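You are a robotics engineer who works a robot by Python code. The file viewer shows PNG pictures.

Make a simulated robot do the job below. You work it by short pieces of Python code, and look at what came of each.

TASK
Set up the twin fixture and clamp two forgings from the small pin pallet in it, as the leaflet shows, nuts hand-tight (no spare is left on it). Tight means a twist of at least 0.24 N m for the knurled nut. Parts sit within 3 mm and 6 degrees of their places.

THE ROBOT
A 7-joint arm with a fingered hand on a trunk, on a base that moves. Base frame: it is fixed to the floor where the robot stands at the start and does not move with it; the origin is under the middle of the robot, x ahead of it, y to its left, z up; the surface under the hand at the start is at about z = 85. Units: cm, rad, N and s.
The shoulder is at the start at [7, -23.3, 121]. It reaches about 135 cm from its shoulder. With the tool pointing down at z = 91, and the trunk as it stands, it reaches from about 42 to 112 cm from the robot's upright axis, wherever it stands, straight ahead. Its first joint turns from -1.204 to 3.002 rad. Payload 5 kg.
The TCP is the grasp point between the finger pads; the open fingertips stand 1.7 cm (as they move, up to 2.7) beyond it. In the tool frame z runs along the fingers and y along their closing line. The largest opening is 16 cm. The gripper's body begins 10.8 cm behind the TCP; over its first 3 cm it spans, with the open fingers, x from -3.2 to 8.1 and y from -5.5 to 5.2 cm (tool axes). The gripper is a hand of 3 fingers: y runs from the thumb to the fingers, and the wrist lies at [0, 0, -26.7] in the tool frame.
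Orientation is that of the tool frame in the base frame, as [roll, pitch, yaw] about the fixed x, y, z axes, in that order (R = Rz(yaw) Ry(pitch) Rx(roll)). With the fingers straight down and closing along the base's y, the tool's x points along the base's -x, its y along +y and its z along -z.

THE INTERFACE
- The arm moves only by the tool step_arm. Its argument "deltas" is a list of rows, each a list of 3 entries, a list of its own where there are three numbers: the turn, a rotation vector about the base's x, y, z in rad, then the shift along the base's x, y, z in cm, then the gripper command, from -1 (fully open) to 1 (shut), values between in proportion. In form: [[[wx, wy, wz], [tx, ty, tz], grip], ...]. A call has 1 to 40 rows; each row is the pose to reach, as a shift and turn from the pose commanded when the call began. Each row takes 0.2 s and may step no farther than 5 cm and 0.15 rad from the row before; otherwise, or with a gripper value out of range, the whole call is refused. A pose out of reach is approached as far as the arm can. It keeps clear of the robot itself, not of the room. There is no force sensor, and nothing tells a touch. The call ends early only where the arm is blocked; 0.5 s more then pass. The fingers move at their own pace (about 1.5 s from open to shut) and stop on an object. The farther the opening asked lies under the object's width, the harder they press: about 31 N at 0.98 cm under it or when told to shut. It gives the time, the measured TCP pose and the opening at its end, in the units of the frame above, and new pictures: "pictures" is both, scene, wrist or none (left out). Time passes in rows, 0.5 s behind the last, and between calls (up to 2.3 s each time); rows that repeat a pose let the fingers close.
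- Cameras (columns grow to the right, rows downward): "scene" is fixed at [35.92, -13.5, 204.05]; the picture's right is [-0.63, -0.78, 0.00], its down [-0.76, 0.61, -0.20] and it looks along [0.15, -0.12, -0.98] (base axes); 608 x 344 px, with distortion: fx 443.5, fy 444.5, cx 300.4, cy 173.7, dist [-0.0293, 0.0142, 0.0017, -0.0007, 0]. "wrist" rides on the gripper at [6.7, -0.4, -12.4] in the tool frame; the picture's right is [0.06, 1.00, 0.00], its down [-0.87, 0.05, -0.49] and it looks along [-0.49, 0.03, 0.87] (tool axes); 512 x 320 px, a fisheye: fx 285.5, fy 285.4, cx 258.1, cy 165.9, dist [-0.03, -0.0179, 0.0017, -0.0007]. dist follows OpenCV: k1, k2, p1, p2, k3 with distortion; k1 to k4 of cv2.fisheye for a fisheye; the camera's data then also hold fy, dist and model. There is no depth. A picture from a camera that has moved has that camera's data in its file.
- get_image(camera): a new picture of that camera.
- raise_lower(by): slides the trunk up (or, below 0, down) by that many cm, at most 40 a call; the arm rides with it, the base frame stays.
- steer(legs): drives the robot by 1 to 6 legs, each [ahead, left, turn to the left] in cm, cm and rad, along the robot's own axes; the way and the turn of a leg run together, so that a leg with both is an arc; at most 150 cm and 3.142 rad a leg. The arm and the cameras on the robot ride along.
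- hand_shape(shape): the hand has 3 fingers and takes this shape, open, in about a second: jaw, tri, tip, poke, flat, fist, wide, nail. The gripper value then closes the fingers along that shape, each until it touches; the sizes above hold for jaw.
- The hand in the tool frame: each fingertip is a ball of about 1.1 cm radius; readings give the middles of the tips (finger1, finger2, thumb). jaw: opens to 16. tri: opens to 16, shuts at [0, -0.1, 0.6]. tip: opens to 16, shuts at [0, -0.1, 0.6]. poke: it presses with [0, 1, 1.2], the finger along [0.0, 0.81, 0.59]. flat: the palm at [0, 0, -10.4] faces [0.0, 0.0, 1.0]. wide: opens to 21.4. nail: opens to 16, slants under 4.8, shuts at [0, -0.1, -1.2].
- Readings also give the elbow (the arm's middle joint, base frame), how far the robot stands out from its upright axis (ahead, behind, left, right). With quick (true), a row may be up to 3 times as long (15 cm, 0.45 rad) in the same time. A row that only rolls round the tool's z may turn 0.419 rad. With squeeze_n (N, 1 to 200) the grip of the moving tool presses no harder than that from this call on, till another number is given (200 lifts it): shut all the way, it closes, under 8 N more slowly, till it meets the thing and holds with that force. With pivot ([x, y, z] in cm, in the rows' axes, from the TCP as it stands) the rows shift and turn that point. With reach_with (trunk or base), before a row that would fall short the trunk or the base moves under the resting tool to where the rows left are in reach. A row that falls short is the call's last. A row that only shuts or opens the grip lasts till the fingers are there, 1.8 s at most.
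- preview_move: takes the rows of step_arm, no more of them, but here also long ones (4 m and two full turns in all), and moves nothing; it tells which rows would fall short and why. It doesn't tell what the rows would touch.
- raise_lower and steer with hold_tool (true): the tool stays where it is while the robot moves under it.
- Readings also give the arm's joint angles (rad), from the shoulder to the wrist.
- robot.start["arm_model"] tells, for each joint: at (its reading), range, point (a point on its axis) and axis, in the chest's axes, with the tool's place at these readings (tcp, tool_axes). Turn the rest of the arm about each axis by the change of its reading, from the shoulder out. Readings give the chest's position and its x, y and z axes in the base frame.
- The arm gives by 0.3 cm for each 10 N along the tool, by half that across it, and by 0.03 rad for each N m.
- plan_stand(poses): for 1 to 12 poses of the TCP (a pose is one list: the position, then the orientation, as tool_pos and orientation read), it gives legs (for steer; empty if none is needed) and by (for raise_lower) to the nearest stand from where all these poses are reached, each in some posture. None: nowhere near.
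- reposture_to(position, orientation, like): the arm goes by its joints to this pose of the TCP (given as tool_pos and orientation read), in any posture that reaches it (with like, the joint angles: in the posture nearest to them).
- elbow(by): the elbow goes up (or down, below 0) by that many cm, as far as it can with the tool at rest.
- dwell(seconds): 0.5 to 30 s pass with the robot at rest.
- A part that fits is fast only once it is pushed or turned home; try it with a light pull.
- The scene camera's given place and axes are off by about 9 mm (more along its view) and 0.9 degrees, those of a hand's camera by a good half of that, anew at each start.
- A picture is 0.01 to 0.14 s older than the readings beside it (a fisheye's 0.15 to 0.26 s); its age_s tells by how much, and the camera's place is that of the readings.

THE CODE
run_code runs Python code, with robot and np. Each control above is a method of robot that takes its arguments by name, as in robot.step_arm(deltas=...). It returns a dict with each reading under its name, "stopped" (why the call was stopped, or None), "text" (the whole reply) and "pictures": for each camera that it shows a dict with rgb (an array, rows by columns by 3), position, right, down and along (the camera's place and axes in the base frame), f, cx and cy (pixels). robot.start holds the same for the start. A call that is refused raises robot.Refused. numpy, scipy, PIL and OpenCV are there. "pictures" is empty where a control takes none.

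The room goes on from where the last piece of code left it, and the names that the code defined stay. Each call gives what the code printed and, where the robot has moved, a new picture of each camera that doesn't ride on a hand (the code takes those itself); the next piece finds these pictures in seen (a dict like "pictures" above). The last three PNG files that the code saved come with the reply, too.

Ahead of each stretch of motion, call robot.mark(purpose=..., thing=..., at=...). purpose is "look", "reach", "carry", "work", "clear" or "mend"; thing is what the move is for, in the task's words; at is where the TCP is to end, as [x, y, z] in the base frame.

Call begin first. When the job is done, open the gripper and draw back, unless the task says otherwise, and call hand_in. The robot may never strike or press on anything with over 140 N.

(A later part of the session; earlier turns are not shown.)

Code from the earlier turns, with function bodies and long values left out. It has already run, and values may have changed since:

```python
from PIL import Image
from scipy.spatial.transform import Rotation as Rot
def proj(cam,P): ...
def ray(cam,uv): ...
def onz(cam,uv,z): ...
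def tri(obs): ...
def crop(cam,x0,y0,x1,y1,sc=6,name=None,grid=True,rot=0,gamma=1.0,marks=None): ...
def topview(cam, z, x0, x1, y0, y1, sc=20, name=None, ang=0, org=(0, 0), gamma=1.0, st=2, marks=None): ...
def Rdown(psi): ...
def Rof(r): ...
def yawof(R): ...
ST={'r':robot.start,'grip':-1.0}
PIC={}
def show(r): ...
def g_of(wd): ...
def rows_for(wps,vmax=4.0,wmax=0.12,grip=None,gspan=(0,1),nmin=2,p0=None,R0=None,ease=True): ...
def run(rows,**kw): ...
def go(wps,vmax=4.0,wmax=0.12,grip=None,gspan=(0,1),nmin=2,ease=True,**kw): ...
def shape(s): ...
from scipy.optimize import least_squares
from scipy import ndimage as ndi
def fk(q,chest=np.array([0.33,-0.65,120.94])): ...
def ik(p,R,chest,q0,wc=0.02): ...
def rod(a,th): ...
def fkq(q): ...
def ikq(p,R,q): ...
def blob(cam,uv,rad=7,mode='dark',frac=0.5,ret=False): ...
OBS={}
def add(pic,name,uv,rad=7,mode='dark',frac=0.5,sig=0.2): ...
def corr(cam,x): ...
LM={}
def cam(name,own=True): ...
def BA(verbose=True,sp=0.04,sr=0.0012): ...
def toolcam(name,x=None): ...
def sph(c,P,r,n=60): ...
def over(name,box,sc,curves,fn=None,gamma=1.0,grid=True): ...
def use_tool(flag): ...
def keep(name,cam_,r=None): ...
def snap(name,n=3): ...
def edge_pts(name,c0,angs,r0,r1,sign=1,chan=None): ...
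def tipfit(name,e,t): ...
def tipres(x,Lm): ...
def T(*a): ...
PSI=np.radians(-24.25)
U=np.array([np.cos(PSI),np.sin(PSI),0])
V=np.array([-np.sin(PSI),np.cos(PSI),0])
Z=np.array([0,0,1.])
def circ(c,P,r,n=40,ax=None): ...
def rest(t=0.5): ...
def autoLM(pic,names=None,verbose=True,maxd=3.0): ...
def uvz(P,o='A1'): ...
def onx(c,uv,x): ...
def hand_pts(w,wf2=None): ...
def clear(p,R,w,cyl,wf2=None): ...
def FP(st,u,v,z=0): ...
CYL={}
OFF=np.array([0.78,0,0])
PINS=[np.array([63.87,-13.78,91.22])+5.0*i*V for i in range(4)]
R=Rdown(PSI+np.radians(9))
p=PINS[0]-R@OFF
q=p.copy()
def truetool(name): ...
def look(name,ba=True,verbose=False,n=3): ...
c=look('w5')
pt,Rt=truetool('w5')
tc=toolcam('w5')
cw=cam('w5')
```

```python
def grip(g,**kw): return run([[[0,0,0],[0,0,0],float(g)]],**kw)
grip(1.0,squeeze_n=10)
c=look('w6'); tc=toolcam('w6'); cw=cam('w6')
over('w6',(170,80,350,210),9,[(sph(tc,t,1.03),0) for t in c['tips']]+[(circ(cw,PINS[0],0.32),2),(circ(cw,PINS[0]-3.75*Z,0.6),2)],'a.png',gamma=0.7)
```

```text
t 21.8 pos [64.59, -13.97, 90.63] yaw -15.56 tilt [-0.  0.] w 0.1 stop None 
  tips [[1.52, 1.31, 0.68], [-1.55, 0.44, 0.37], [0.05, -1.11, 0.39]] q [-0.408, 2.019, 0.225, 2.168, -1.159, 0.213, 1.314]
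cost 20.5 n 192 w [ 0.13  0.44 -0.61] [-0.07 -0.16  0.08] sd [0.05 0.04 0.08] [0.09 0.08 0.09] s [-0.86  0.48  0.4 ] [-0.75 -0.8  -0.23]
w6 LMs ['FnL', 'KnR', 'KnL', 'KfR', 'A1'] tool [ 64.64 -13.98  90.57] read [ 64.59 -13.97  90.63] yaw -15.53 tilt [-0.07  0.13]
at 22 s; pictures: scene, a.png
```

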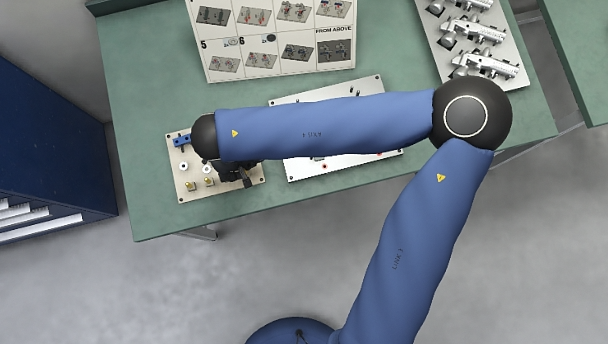

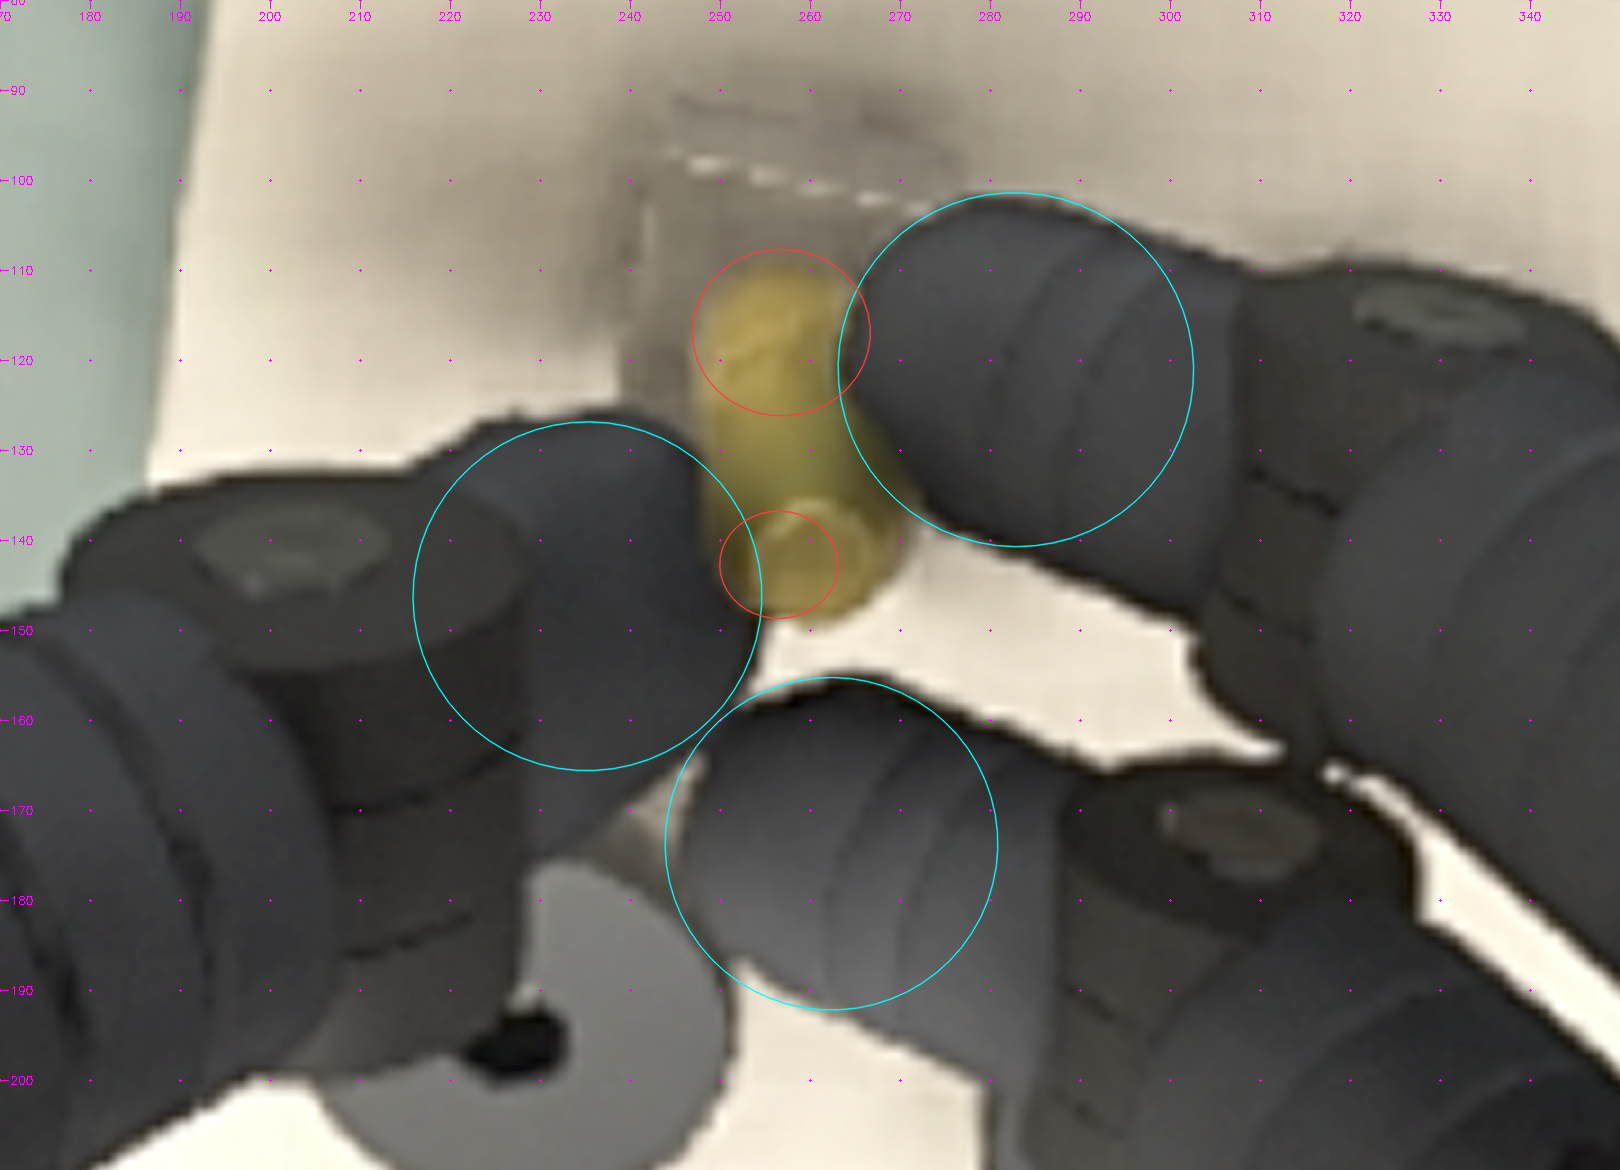

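```python
robot.mark(purpose='carry',thing='locating pin',at=[46.6,-45.1,90.3])
p=np.array(ST['r']['tool_pos'])
go([(p+4.5*Z,None)],vmax=0.9)
c=look('w7'); tc=toolcam('w7'); cw=cam('w7')
over('w7',(200,70,320,170),14,[(sph(tc,t,1.03),0) for t in c['tips']],'a.png',gamma=0.7)
```

```text
t 23.7 pos [64.64, -13.82, 95.11] yaw -15.56 tilt [-0.  0.] w 0.09 stop None 
  tips [[1.52, 1.37, 0.73], [-1.5, 0.37, 0.23], [0.05, -1.11, 0.39]] q [-0.33, 2.039, 0.23, 2.169, -1.208, 0.284, 1.312]
cost 29.4 n 210 w [ 0.12  0.45 -0.61] [-0.06 -0.14  0.07] sd [0.05 0.04 0.08] [0.09 0.08 0.08] s [-0.82  0.44  0.4 ] [-0.77 -0.82 -0.25]
w7 LMs ['FnL', 'KnR', 'KnL', 'KfR', 'A1', 'A2'] tool [ 64.72 -13.87  94.94] read [ 64.64 -13.82  95.11] yaw -15.53 tilt [-0.06  0.14]
at 24 s; pictures: scene, a.png
```

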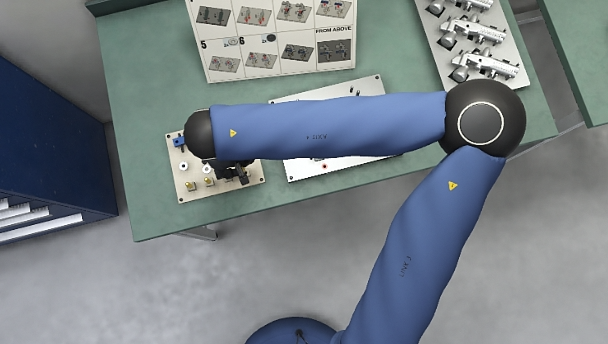

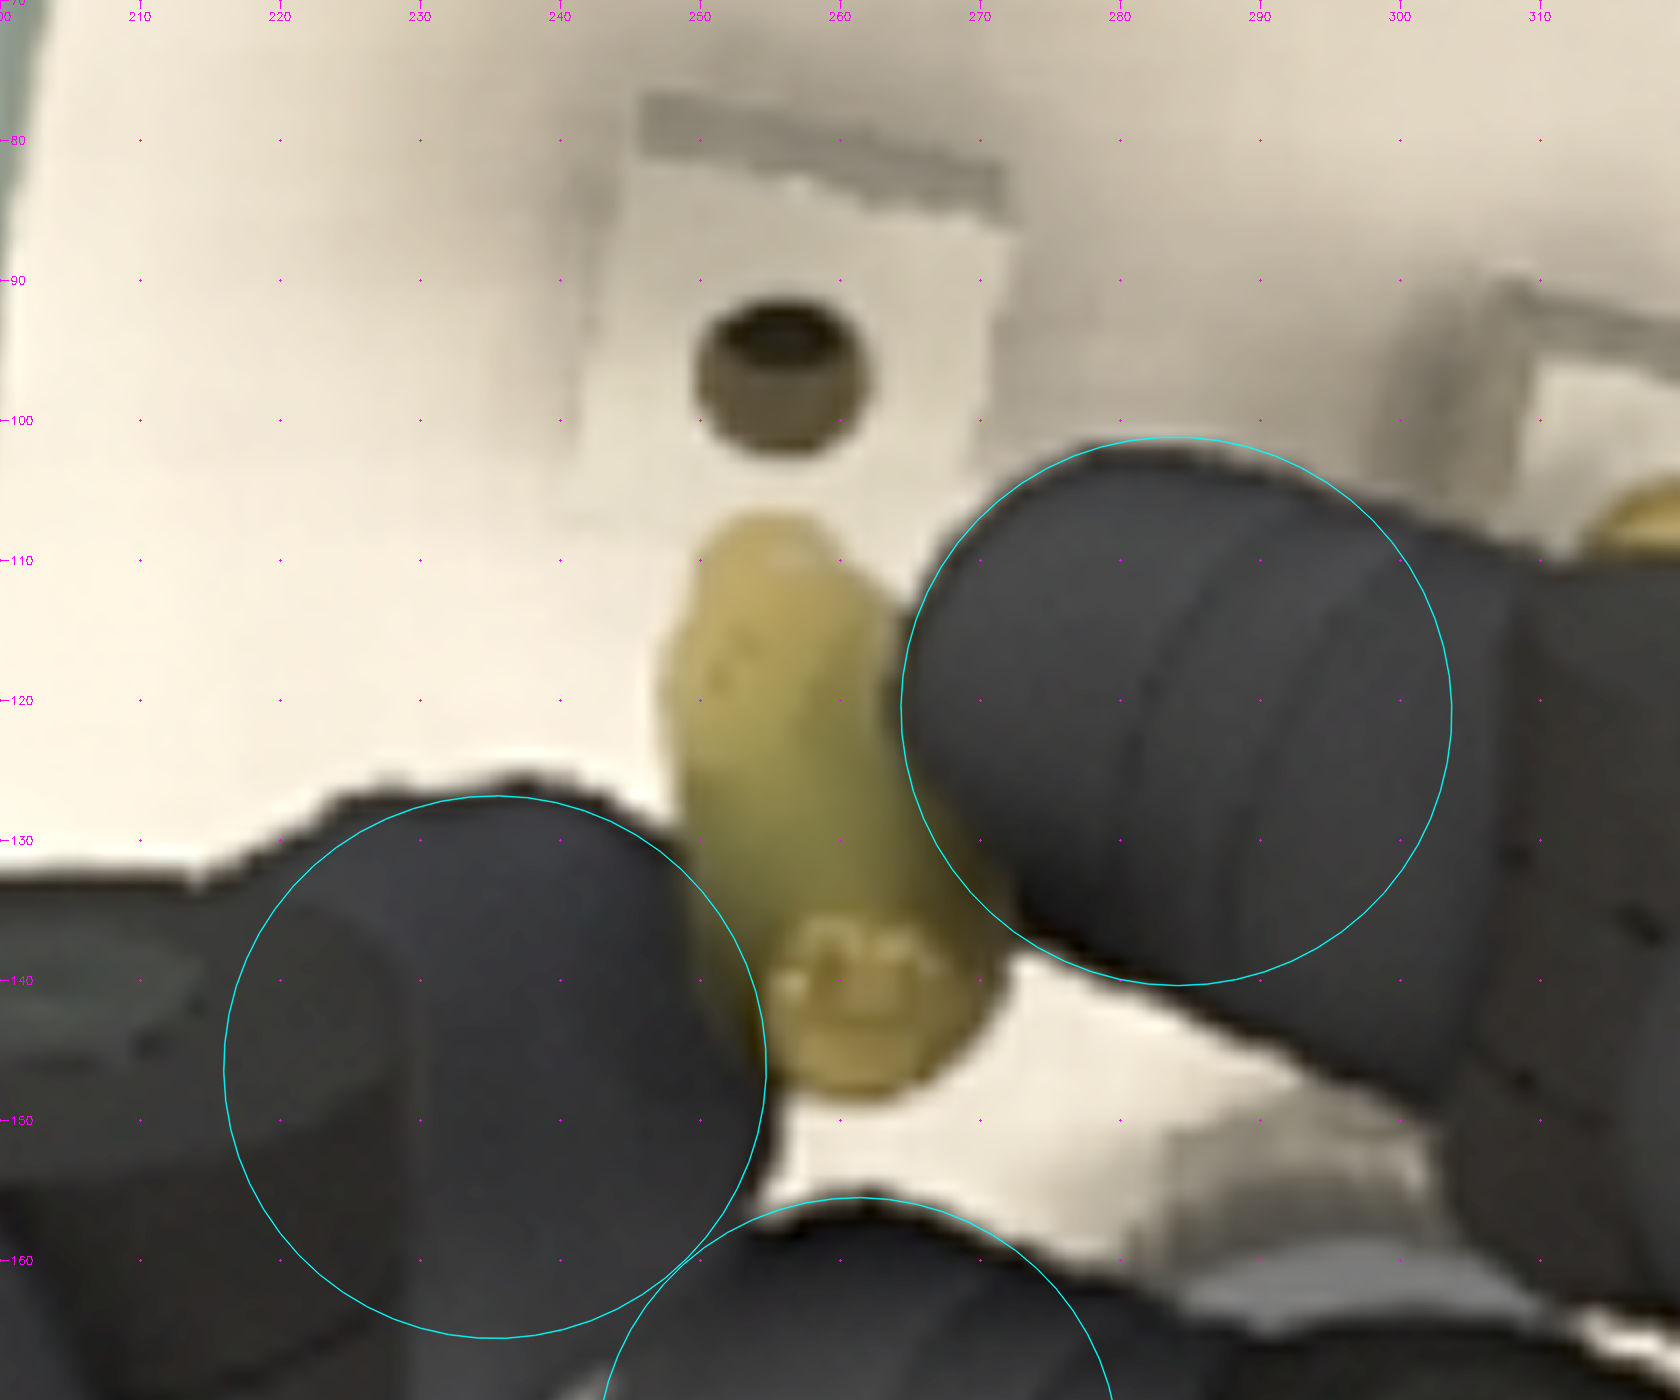

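```python
def look(name,ba=True,verbose=False,n=3,wait=0.5):
    if wait: 
        r=robot.dwell(seconds=wait); ST['r']=r
    for k in [k for k in OBS if k[0]==name]: del OBS[k]
    c=snap(name,n); autoLM(name,verbose=verbose)
    if any(p==name for p,_ in OBS) and ba: BA(False)
    p,R=truetool(name); print(name,'LMs',[n for pp,n in OBS if pp==name],'tool',p,'read',c['tool_pos'],'yaw %.2f'%np.degrees(yawof(R)),'tilt',np.degrees(R[:2,2]),'tips',c['tips'].tolist())
    return c
c=look('w7')
from scipy.spatial import ConvexHull
def ring(c,P,a,r,n=48):
    b=np.cross(a,[0.1,1,0.05]); b/=np.linalg.norm(b); d=np.cross(a,b); t=np.linspace(0,2*np.pi,n,endpoint=False)
    return proj(c,P+r*(np.outer(np.cos(t),b)+np.outer(np.sin(t),d)))
def hull(pts):
    h=ConvexHull(pts); return pts[np.r_[h.vertices,h.vertices[0]]]
PROF={'body':[(0,.32),(.5,.6),(3.5,.6),(3.75,.52)],'shank':[(3.75,.36),(4.95,.36),(5.15,.25)]}
def pinsil(c,top,a,prof=None):
    prof=prof or PROF
    return [hull(np.concatenate([ring(c,top+s*a,a,r) for s,r in prof[k]])) for k in ('body','shank')]+[hull(ring(c,top,a,prof['body'][0][1]))]
def axis(tx,ty): a=np.array([np.tan(np.radians(tx)),np.tan(np.radians(ty)),1]); return a/np.linalg.norm(a)
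tc=toolcam('w5'); pt,Rt=truetool('w5')
top5=onz(tc,[(258.9,142.9)],-0.58)[0]; print(top5)
a=over('w5',(235,100,285,155),18,pinsil(tc,top5,axis(0,0))[::2],gamma=.8)
top=onz(tc,[(261.7,141.8)],-0.58)[0]; print(top)
b=over('w7',(235,100,285,155),18,pinsil(tc,top,axis(0,-4)),gamma=.8)
Image.fromarray(np.hstack([a,b])).save('a.png')
print(blob(PIC['w7'],(256,97),9,'dark',.5,True), onz(cam('w7'),blob(PIC['w7'],(256,97),9,'dark',.5),87.45))
```

```text
cost 21.9 n 210 w [ 0.12  0.45 -0.61] [-0.06 -0.16  0.08] sd [0.05 0.04 0.08] [0.09 0.08 0.08] s [-0.85  0.45  0.4 ] [-0.76 -0.81 -0.23]
w7 LMs ['FnL', 'KnR', 'KnL', 'KfR', 'A1', 'A2'] tool [ 64.65 -13.85  95.08] read [ 64.64 -13.83  95.1 ] yaw -15.53 tilt [-0.07  0.14] tips [[1.52, 1.37, 0.73], [-1.5, 0.37, 0.23], [0.05, -1.11, 0.39]]
[ 0.76  0.1  -0.58]
[ 0.83  0.24 -0.58]
(array([255.68,  97.25]), np.float64(11.660960702452353)) [[ 63.87 -13.74  87.45]]
at 24 s; pictures: scene, a.png
```

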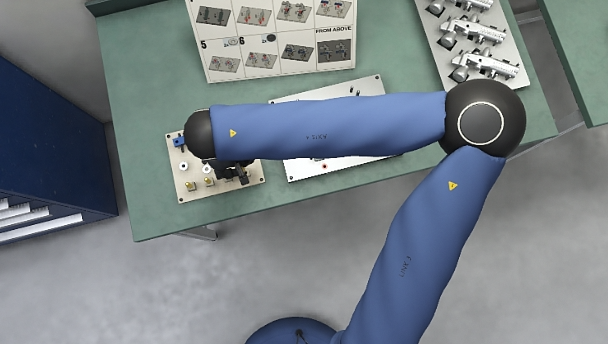

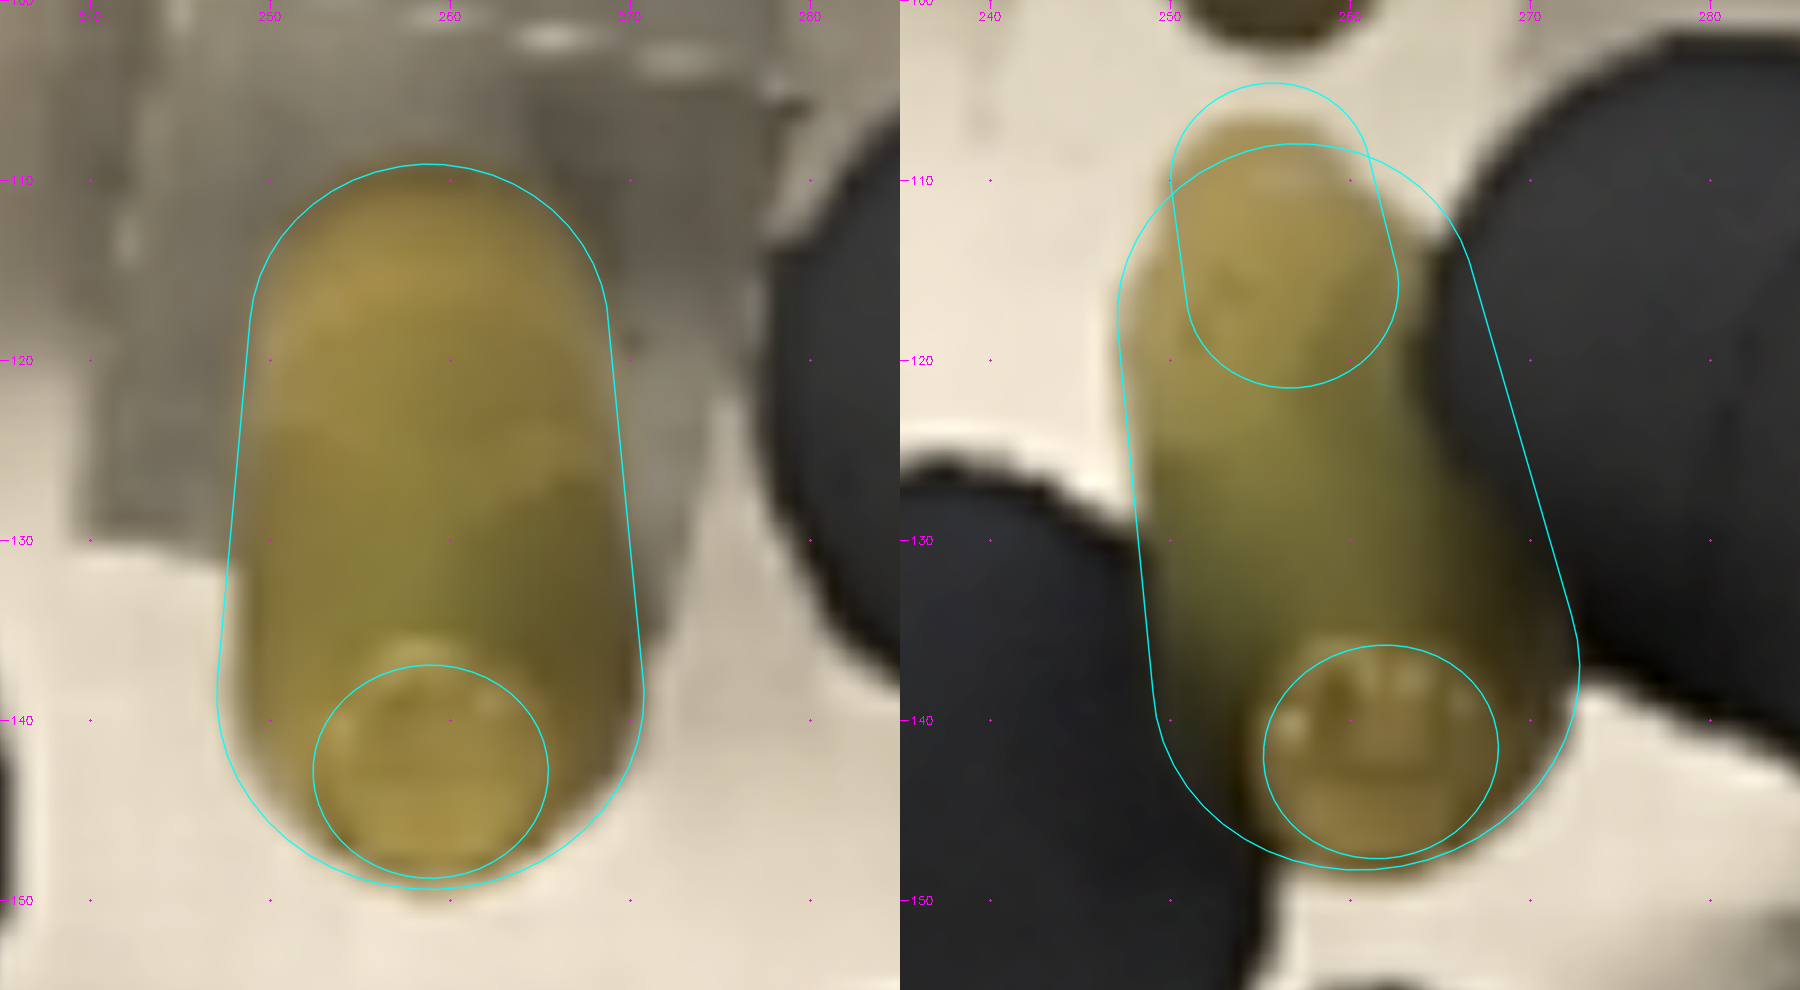

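```python
from matplotlib.path import Path as MPath
```

```text
Traceback (most recent call last):
  File "code28", line 2, in <module>
    from matplotlib.path import Path as MPath
ModuleNotFoundError: No module named 'matplotlib'
at 24 s; pictures: none, as the robot has not moved
```

```python
def sdist(poly,pts):
    # signed distance to a convex closed polygon (+ outside)
    P=poly[:-1]; Ed=np.diff(poly,axis=0); L2=(Ed**2).sum(1)+1e-12
    d=pts[:,None,:]-P[None]; t=np.clip((d*Ed).sum(2)/L2,0,1); dist=np.linalg.norm(d-t[...,None]*Ed,axis=2).min(1)
    cr=Ed[None,:,0]*d[...,1]-Ed[None,:,1]*d[...,0]; ins=(cr>=0).all(1)|(cr<=0).all(1)
    return np.where(ins,-dist,dist)
def resamp(poly,step=1.0):
    s=np.r_[0,np.cumsum(np.linalg.norm(np.diff(poly,axis=0),axis=1))]; t=np.arange(0,s[-1],step)
    f=lambda t:np.c_[np.interp(t%s[-1],s,poly[:,0]),np.interp(t%s[-1],s,poly[:,1])]
    p=f(t); d=f(t+.7)-f(t-.7); n=np.c_[d[:,1],-d[:,0]]; n/=np.linalg.norm(n,axis=1,keepdims=True)
    n*=np.sign(((p-p.mean(0))*n).sum(1))[:,None]; return p,n
def find_edges(g,p,n,rng_=2.5,sign=1,minc=20):
    rs=np.arange(-rng_-1.5,rng_+1.51,0.1); Q=p[:,None]+rs[None,:,None]*n[:,None]
    v=ndi.map_coordinates(g,[Q[...,1],Q[...,0]],order=3,mode='nearest'); d=ndi.gaussian_filter1d(v,5,axis=1,order=1)*10
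    d=np.abs(d) if sign==0 else d*sign
    d[:,np.abs(rs)>rng_]=-1e9; i=d.argmax(1); ok=(d.max(1)>minc/2.5)&(np.abs(rs[i])<rng_-.15)
    return (p+rs[i][:,None]*n)[ok],ok
def pprof(Lb=3.75,Ls=5.15,rb=.575,rs=.36): return {'body':[(0,.33),(.5,rb),(Lb-.25,rb),(Lb,rb-.07)],'shank':[(Lb,rs),(Ls-.2,rs),(Ls,rs-.11)]}
SH={'Ls':5.15,'rs':.36}
def fitpin(name,x0,ztop,free=False,fn=None,topuv=None,shank=True):
    tc=toolcam(name); g=PIC[name]['rgb'][...,2].astype(float); x=np.array(list(x0)+[SH['Ls'],SH['rs']],float)
    occ=[hull(sph(tc,t,r)) for t,r in zip(PIC[name]['tips'],(1.03,1.03,1.15))]
    def sil(x): return pinsil(tc,np.array([x[0],x[1],ztop]),axis(x[2],x[3]),pprof(Ls=x[4],rs=x[5]))
    for it in range(4):
        S=sil(x); pts=[]
        for a,b in (((0,1),(1,0)) if shank else ((0,1),)):
            p,n=resamp(S[a],0.7); k=(sdist(S[b],p)>0.3) if shank else np.ones(len(p),bool)
            for o in occ: k&=sdist(o,p+1.5*n)>1.0
            pts.append(find_edges(g,p[k],n[k],2.5 if it<2 else 1.5,1,25)[0])
        pts=np.concatenate(pts)
        def f(y):
            S=sil(y); d=np.minimum(sdist(S[0],pts),sdist(S[1],pts)) if shank else sdist(S[0],pts)
            pr=[(y[4]-SH['Ls'])/(0.5 if free else 1e-3),(y[5]-SH['rs'])/(0.05 if free else 1e-4)]
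            tt=[] if topuv is None else (proj(tc,[y[0],y[1],ztop])[0]-topuv)/0.4
            return np.r_[d/0.5,pr,tt]
        x=least_squares(f,x,loss='soft_l1',diff_step=None,x_scale=[.1,.1,1,1,.1,.01]).x
    top=np.array([x[0],x[1],ztop]); a=axis(x[2],x[3])
    print('pin',x,'n',len(pts),'rms %.2f'%(np.sqrt(np.mean(f(x)[:len(pts)]**2))*.5),'tip',top+x[4]*a)
    if fn: over(name,(225,90,295,160),16,sil(x)+[([p],2) for p in pts[::2]],fn,gamma=.8)
    return x,top,a
x,top,a=fitpin('w7',(0.83,0.24,-1.8,-4.2),-0.58,True,'a.png',(261.7,142.2))
x,top,a=fitpin('w7',(0.83,0.24,-1.8,-4.2),-0.58,False,None,(261.7,142.2))
```

```text
pin [ 0.77  0.25 -0.29 -4.66  5.    0.37] n 78 rms 0.19 tip [ 0.74 -0.16  4.41]
pin [ 0.78  0.25 -0.7  -4.59  5.15  0.36] n 79 rms 0.22 tip [ 0.71 -0.16  4.55]
at 24 s; pictures: a.png
```

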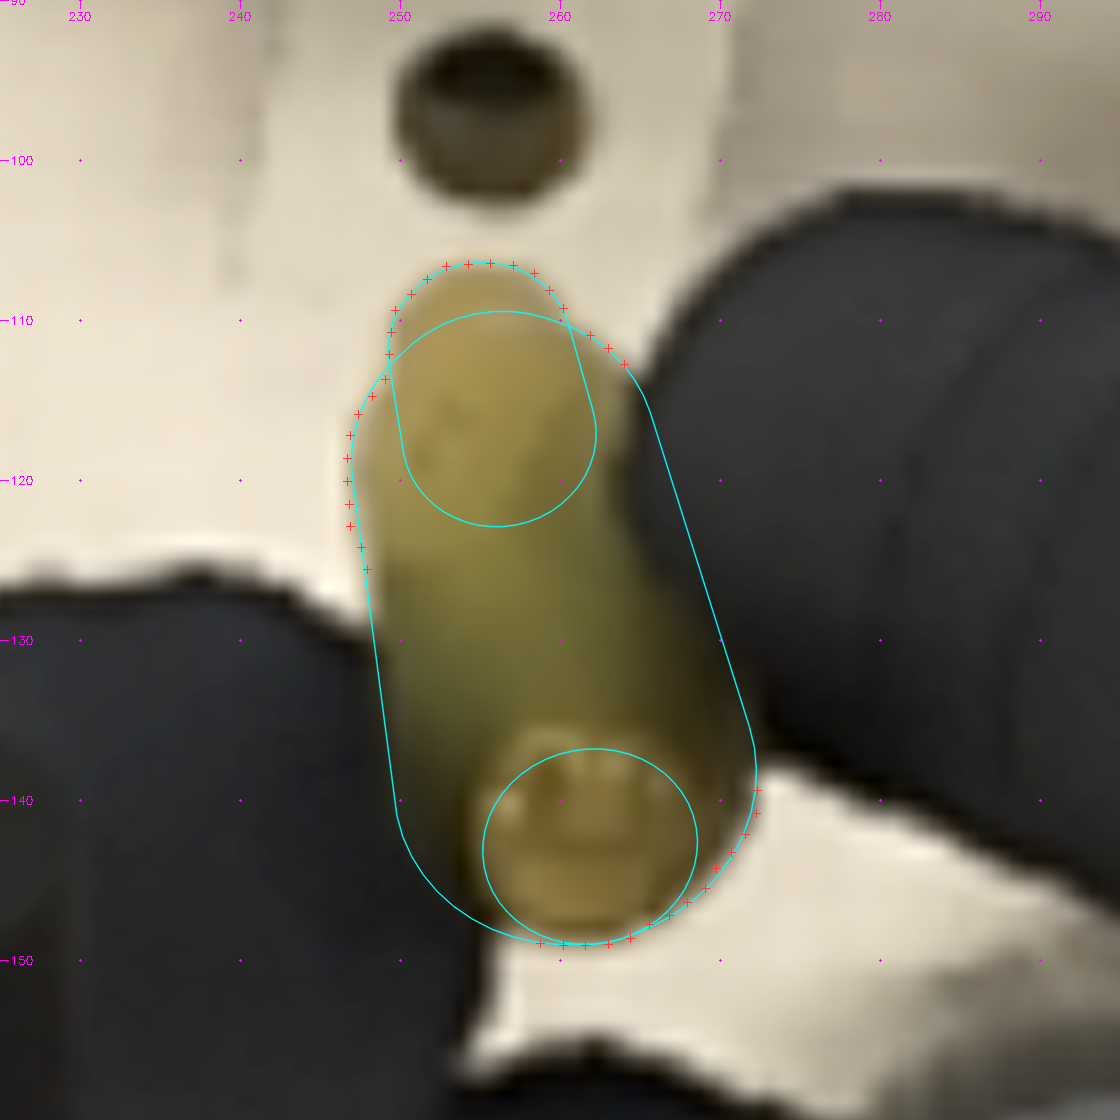

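```python
SH.update(Ls=5.05,rs=.365)
x,top,a=fitpin('w7',x[:4],-0.58,False,None,(261.7,142.2))
def align(a,b=np.array([0,0,1.])):
    v=np.cross(a,b); s=np.linalg.norm(v)
    return np.eye(3) if s<1e-9 else Rot.from_rotvec(v/s*np.arctan2(s,a@b)).as_matrix()
YP=PSI+np.radians(33)
tip=top+SH['Ls']*a; R=Rdown(YP)@align(a)
pt=LM['B1']+0.9*Z-R@tip; print(pt)
robot.mark(purpose='carry',thing='locating pin',at=(LM['B1']-1.3*Z-R@tip).round(2).tolist())
p0=np.array(ST['r']['tool_pos'])
Rm=Rot.from_rotvec(0.8*Rot.from_matrix(R@Rof(ST['r']).T).as_rotvec()).as_matrix()@Rof(ST['r'])
wps=[(np.r_[p0[:2]*.8+pt[:2]*.2,97.5],None),(np.r_[p0[:2]*.15+pt[:2]*.85,97.0],Rm),(pt+1.2*Z,R),(pt,R)]
rows=rows_for(wps,3.5); print(robot.preview_move(deltas=rows)['text'])
run(rows)
c=look('w8')
over('w8',(190,60,330,170),11,pinsil(toolcam('w8'),top,a,pprof(Ls=SH['Ls']))+[(circ(cam('w8'),LM['B1'],0.4),2)],'a.png',gamma=.8)
```

```text
pin [ 0.77  0.25 -0.4  -4.65  5.05  0.37] n 76 rms 0.20 tip [ 0.74 -0.16  4.45]
[ 46.62 -45.33  92.39]
every row is in reach
fingertips at the last pose, as now bent (base frame): [[44.9, -44.3, 91.9], [48.0, -44.8, 92.2], [46.8, -46.5, 92.0]]
t 28.3 pos [46.73, -45.43, 92.32] yaw 8.99 tilt [-0.02  0.07] w 0.02 stop None 
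  tips [[1.49, 1.29, 0.74], [-1.5, 0.37, 0.23], [0.03, -1.16, 0.51]] q [0.496, 2.239, -1.018, 2.049, -0.941, 0.405, 0.209]
cost 33.7 n 222 w [ 0.13  0.44 -0.6 ] [-0.08 -0.11  0.01] sd [0.05 0.04 0.07] [0.08 0.07 0.07] s [-0.81  0.53  0.5 ] [-0.72 -0.84 -0.3 ]
w8 LMs ['FnL', 'FnR', 'KnL'] tool [ 46.66 -45.46  92.28] read [ 46.72 -45.44  92.28] yaw 8.91 tilt [-1.25  4.21] tips [[1.49, 1.29, 0.74], [-1.5, 0.37, 0.23], [0.03, -1.16, 0.51]]
at 29 s; pictures: scene, a.png
```

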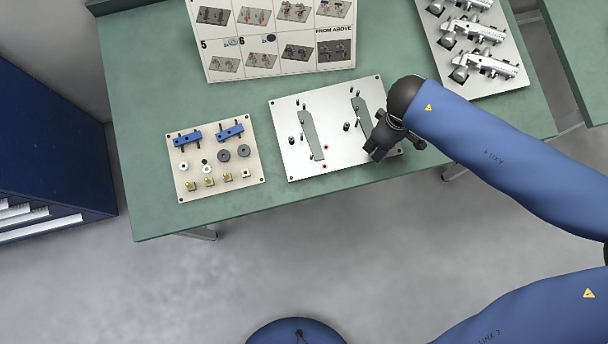

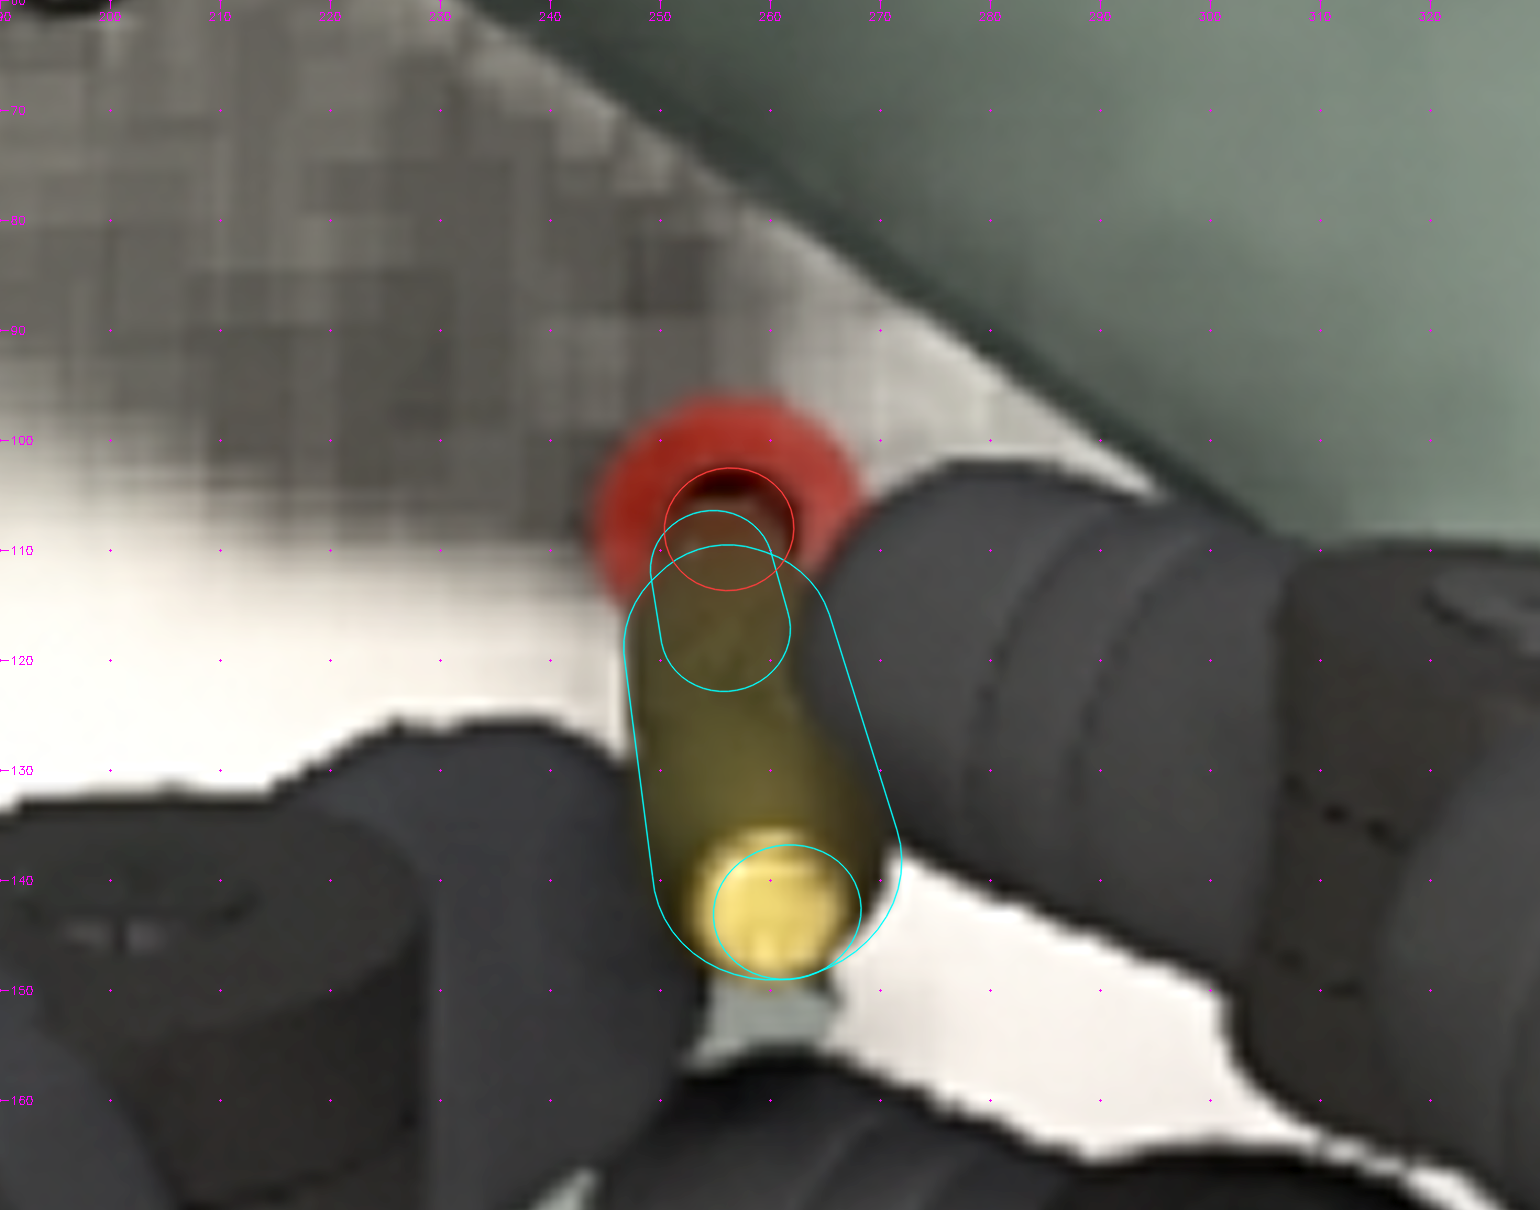

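```python
c=look('w8',verbose=True,n=6)
def ringfit(name,P,r,chan,sign,angs,rng_=2.0):
    cw=cam(name); t=np.radians(angs); g=PIC[name]['rgb'].astype(float)@np.array(chan,float); P=np.array(P,float)
    for it in range(3):
        p=proj(cw,P+r*np.c_[np.cos(t),np.sin(t),0*t]); n=p-proj(cw,P); n/=np.linalg.norm(n,axis=1,keepdims=True)
        e,ok=find_edges(g,p,n,rng_,sign,15); W=onz(cw,e,P[2])
        s=least_squares(lambda y:(np.linalg.norm(W[:,:2]-y[:2],axis=1)-y[2])/0.02,[P[0],P[1],r],loss='soft_l1'); P[:2]=s.x[:2]; r=s.x[2]
    return P,r,e
print(ringfit('w1',LM['B1'],0.8,(1,-1,0),-1,np.arange(0,360,10))[:2])
P,r,e=ringfit('w8',LM['B1'],0.8,(1,-1,0),-1,np.arange(120,300,8)); print(P,r,LM['B1'])
tc=toolcam('w8'); top=onz(tc,blob(c,(259.8,142.5),9,'gold',.5),-0.58)[0]; print(top)
a=axis(0.2,-3.0)
im1=over('w8',(238,92,278,155),18,pinsil(tc,top,a,pprof(Ls=SH['Ls']))+[(circ(cam('w8'),LM['B1'],0.4),2)]+[([p],1) for p in e],gamma=.55)
im2=crop(c,238,92,278,155,18,gamma=.55)
Image.fromarray(np.hstack([im1,im2])).save('a.png')
```

```text
FfR [ 93.55 248.3 ] off [7.64 2.68] size 1.26 skip
FnL [433.45 231.58] off [-4.62  2.44] size 1.96 skip
FnR [196.21  53.81] off [0.01 0.94] size 0.98 ok
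KnR [441.39 253.09] off [1.12 1.96] size 1.80 skip
KnL [475.61 281.47] off [-0.19  1.34] size 0.80 ok
A1 [388.15 203.3 ] off [-8.1   2.31] size 1.29 skip
A2 [340.23 232.46] off [6.41 0.58] size 1.04 skip
B1 [256.29 107.13] off [ 0.61 -1.9 ] size 0.64 skip
B2 [195.83 149.29] off [-0.46 -0.  ] size 0.54 skip
cost 25.6 n 220 w [ 0.14  0.45 -0.6 ] [-0.05 -0.14  0.02] sd [0.05 0.04 0.07] [0.08 0.07 0.07] s [-0.88  0.47  0.49] [-0.75 -0.81 -0.29]
w8 LMs ['FnR', 'KnL'] tool [ 46.66 -45.47  92.25] read [ 46.72 -45.45  92.28] yaw 8.94 tilt [-1.26  4.2 ] tips [[1.49, 1.29, 0.74], [-1.5, 0.37, 0.23], [0.03, -1.16, 0.51]]
(array([ 45.88, -45.23,  87.07]), np.float64(0.8325231619616388))
[ 45.87 -45.22  87.07] 0.840280315308554 [ 45.88 -45.22  87.07]
[ 0.79  0.16 -0.58]
at 29 s; pictures: scene, a.png
```

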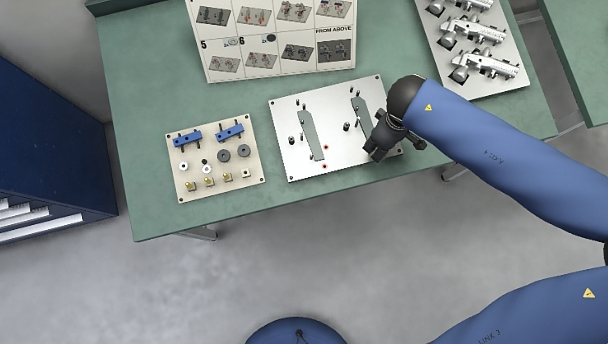

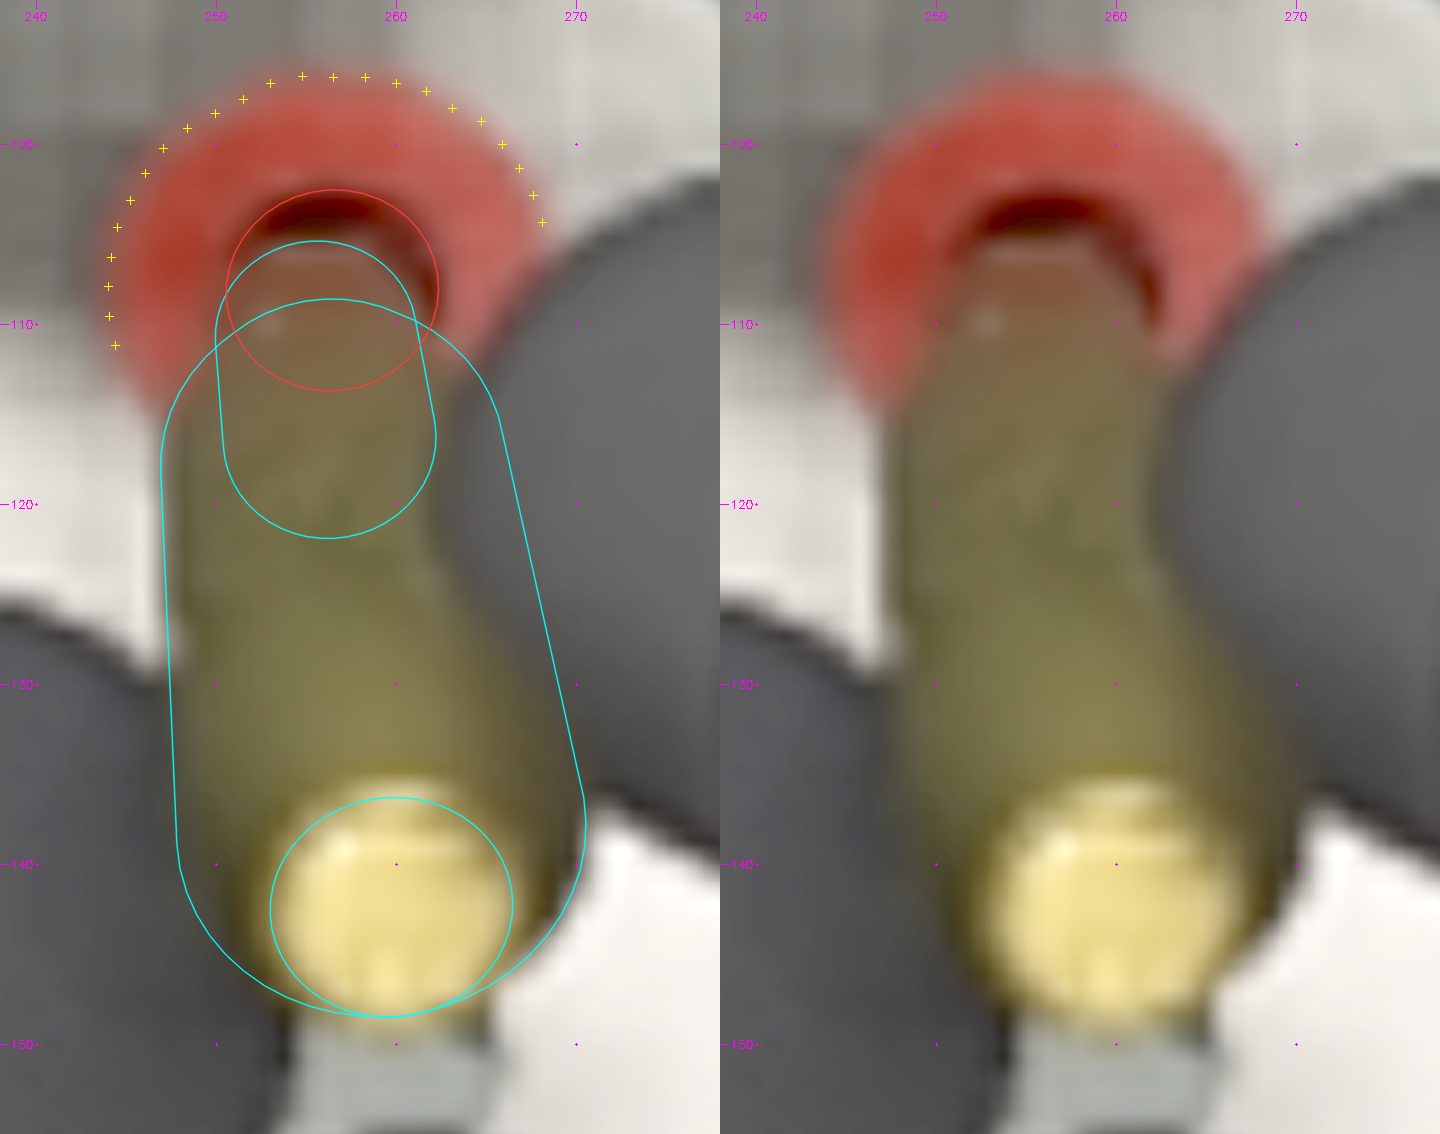

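```python
OBS.pop(('w8','KnL'),None)
def tipw(name,tip): p,R=truetool(name); return p+R@tip
def relmove(name,targets,n=None,vmax=0.5,grip=None,**kw):
    """targets: list of (TCP pos,R) in the world; rows are relative to the picture-corrected present pose"""
    p,R=truetool(name)
    return run(rows_for(targets,vmax,0.06,grip=grip,p0=p,R0=R),**kw)
a=axis(0.3,-3.0); tip=top+SH['Ls']*a; print(tipw('w8',tip)-LM['B1'])
R=Rdown(YP)@align(a)
relmove('w8',[(LM['B1']+0.2*Z-R@tip,R)],vmax=0.35)
c=look('w9',ba=False)
def holecheck(name,h,top,a,fn='a.png',angs=np.arange(120,300,8)):
    P,r,e=ringfit(name,LM[h],0.835,(1,-1,0),-1,angs); tip=top+SH['Ls']*a
    print('ring-LM',P-LM[h],'r %.2f'%r,'tip-ring',tipw(name,tip)-P,'axis',np.degrees((truetool(name)[1]@a)[:2]))
    tc=toolcam(name)
    im1=over(name,(236,90,280,155),16,pinsil(tc,top,a,pprof(Ls=SH['Ls']))+[(circ(cam(name),P,0.4),2)]+[([p],1) for p in e],gamma=.55)
    im2=crop(PIC[name],236,90,280,155,16,gamma=.55)
    Image.fromarray(np.hstack([im1,im2])).save(fn); return P
P=holecheck('w9','B1',top,a)
```

```text
[-0.11 -0.15  0.74]
t 30.3 pos [46.83, -45.23, 91.88] yaw 8.48 tilt [-0.    0.06] w 0.02 stop None 
  tips [[1.49, 1.29, 0.74], [-1.5, 0.37, 0.23], [0.03, -1.16, 0.51]] q [0.51, 2.241, -1.03, 2.068, -0.925, 0.37, 0.23]
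w9 LMs ['FnR', 'KnL'] tool [ 46.82 -45.24  91.88] read [ 46.82 -45.24  91.88] yaw 8.48 tilt [-0.11  3.49] tips [[1.49, 1.29, 0.74], [-1.5, 0.37, 0.23], [0.03, -1.16, 0.51]]
ring-LM [ 0.13 -0.01  0.  ] r 0.85 tip-ring [0.01 0.04 0.35] axis [0.03 0.48]
at 31 s; pictures: scene, a.png
```

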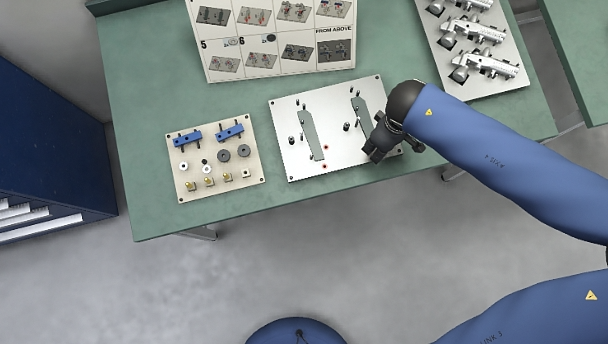

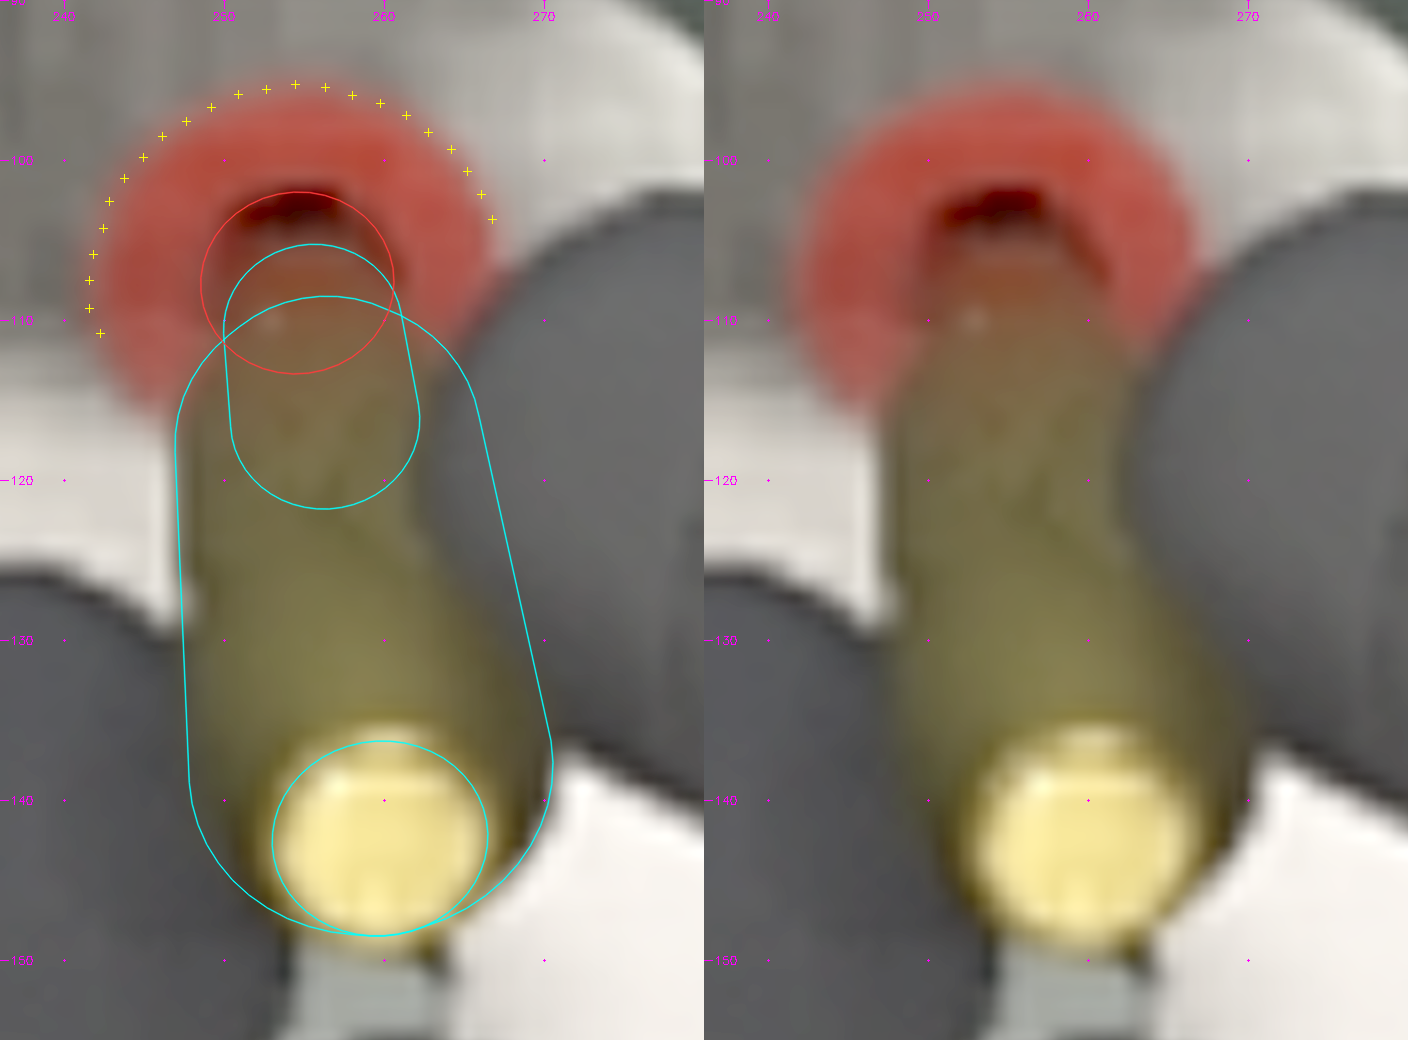

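```python
def shift(d,step=0.3,grip=None,**kw):
    d=np.array(d,float); n=max(1,int(np.ceil(np.linalg.norm(d)/step))); g=ST['grip'] if grip is None else grip
    return run([[[0,0,0],(d*(i+1)/n).tolist(),float(g)] for i in range(n)],**kw)
robot.mark(purpose='work',thing='locating pin',at=[46.83,-45.27,90.1])
run([[[0,0,0],[0.02,-0.03,-z],1.0] for z in (0.2,0.4,0.6,0.85,1.1,1.35,1.6,1.8)])
c=look('w10',ba=False)
P=holecheck('w10','B1',top,a)
print(onz(toolcam('w10'),blob(c,(259.8,142.5),9,'gold',.5),-0.58))
```

```text
t 32.9 pos [46.55, -45.2, 90.29] yaw 8.38 tilt [0.   0.05] w 0.0 stop None 
  tips [[1.58, 0.99, 0.65], [-1.5, 0.37, 0.23], [-0.02, -1.05, 0.48]] q [0.511, 2.224, -1.052, 2.073, -0.909, 0.339, 0.234]
w10 LMs ['FnR', 'KnL'] tool [ 46.54 -45.18  90.27] read [ 46.54 -45.18  90.27] yaw 8.38 tilt [0.23 3.14] tips [[1.58, 0.99, 0.65], [-1.49, 0.42, 0.45], [-0.02, -1.05, 0.48]]
ring-LM [-0.04  0.02  0.  ] r 0.86 tip-ring [-0.07  0.04 -1.27] axis [0.37 0.13]
[[ 0.54  0.23 -0.58]]
at 33 s; pictures: scene, a.png
```

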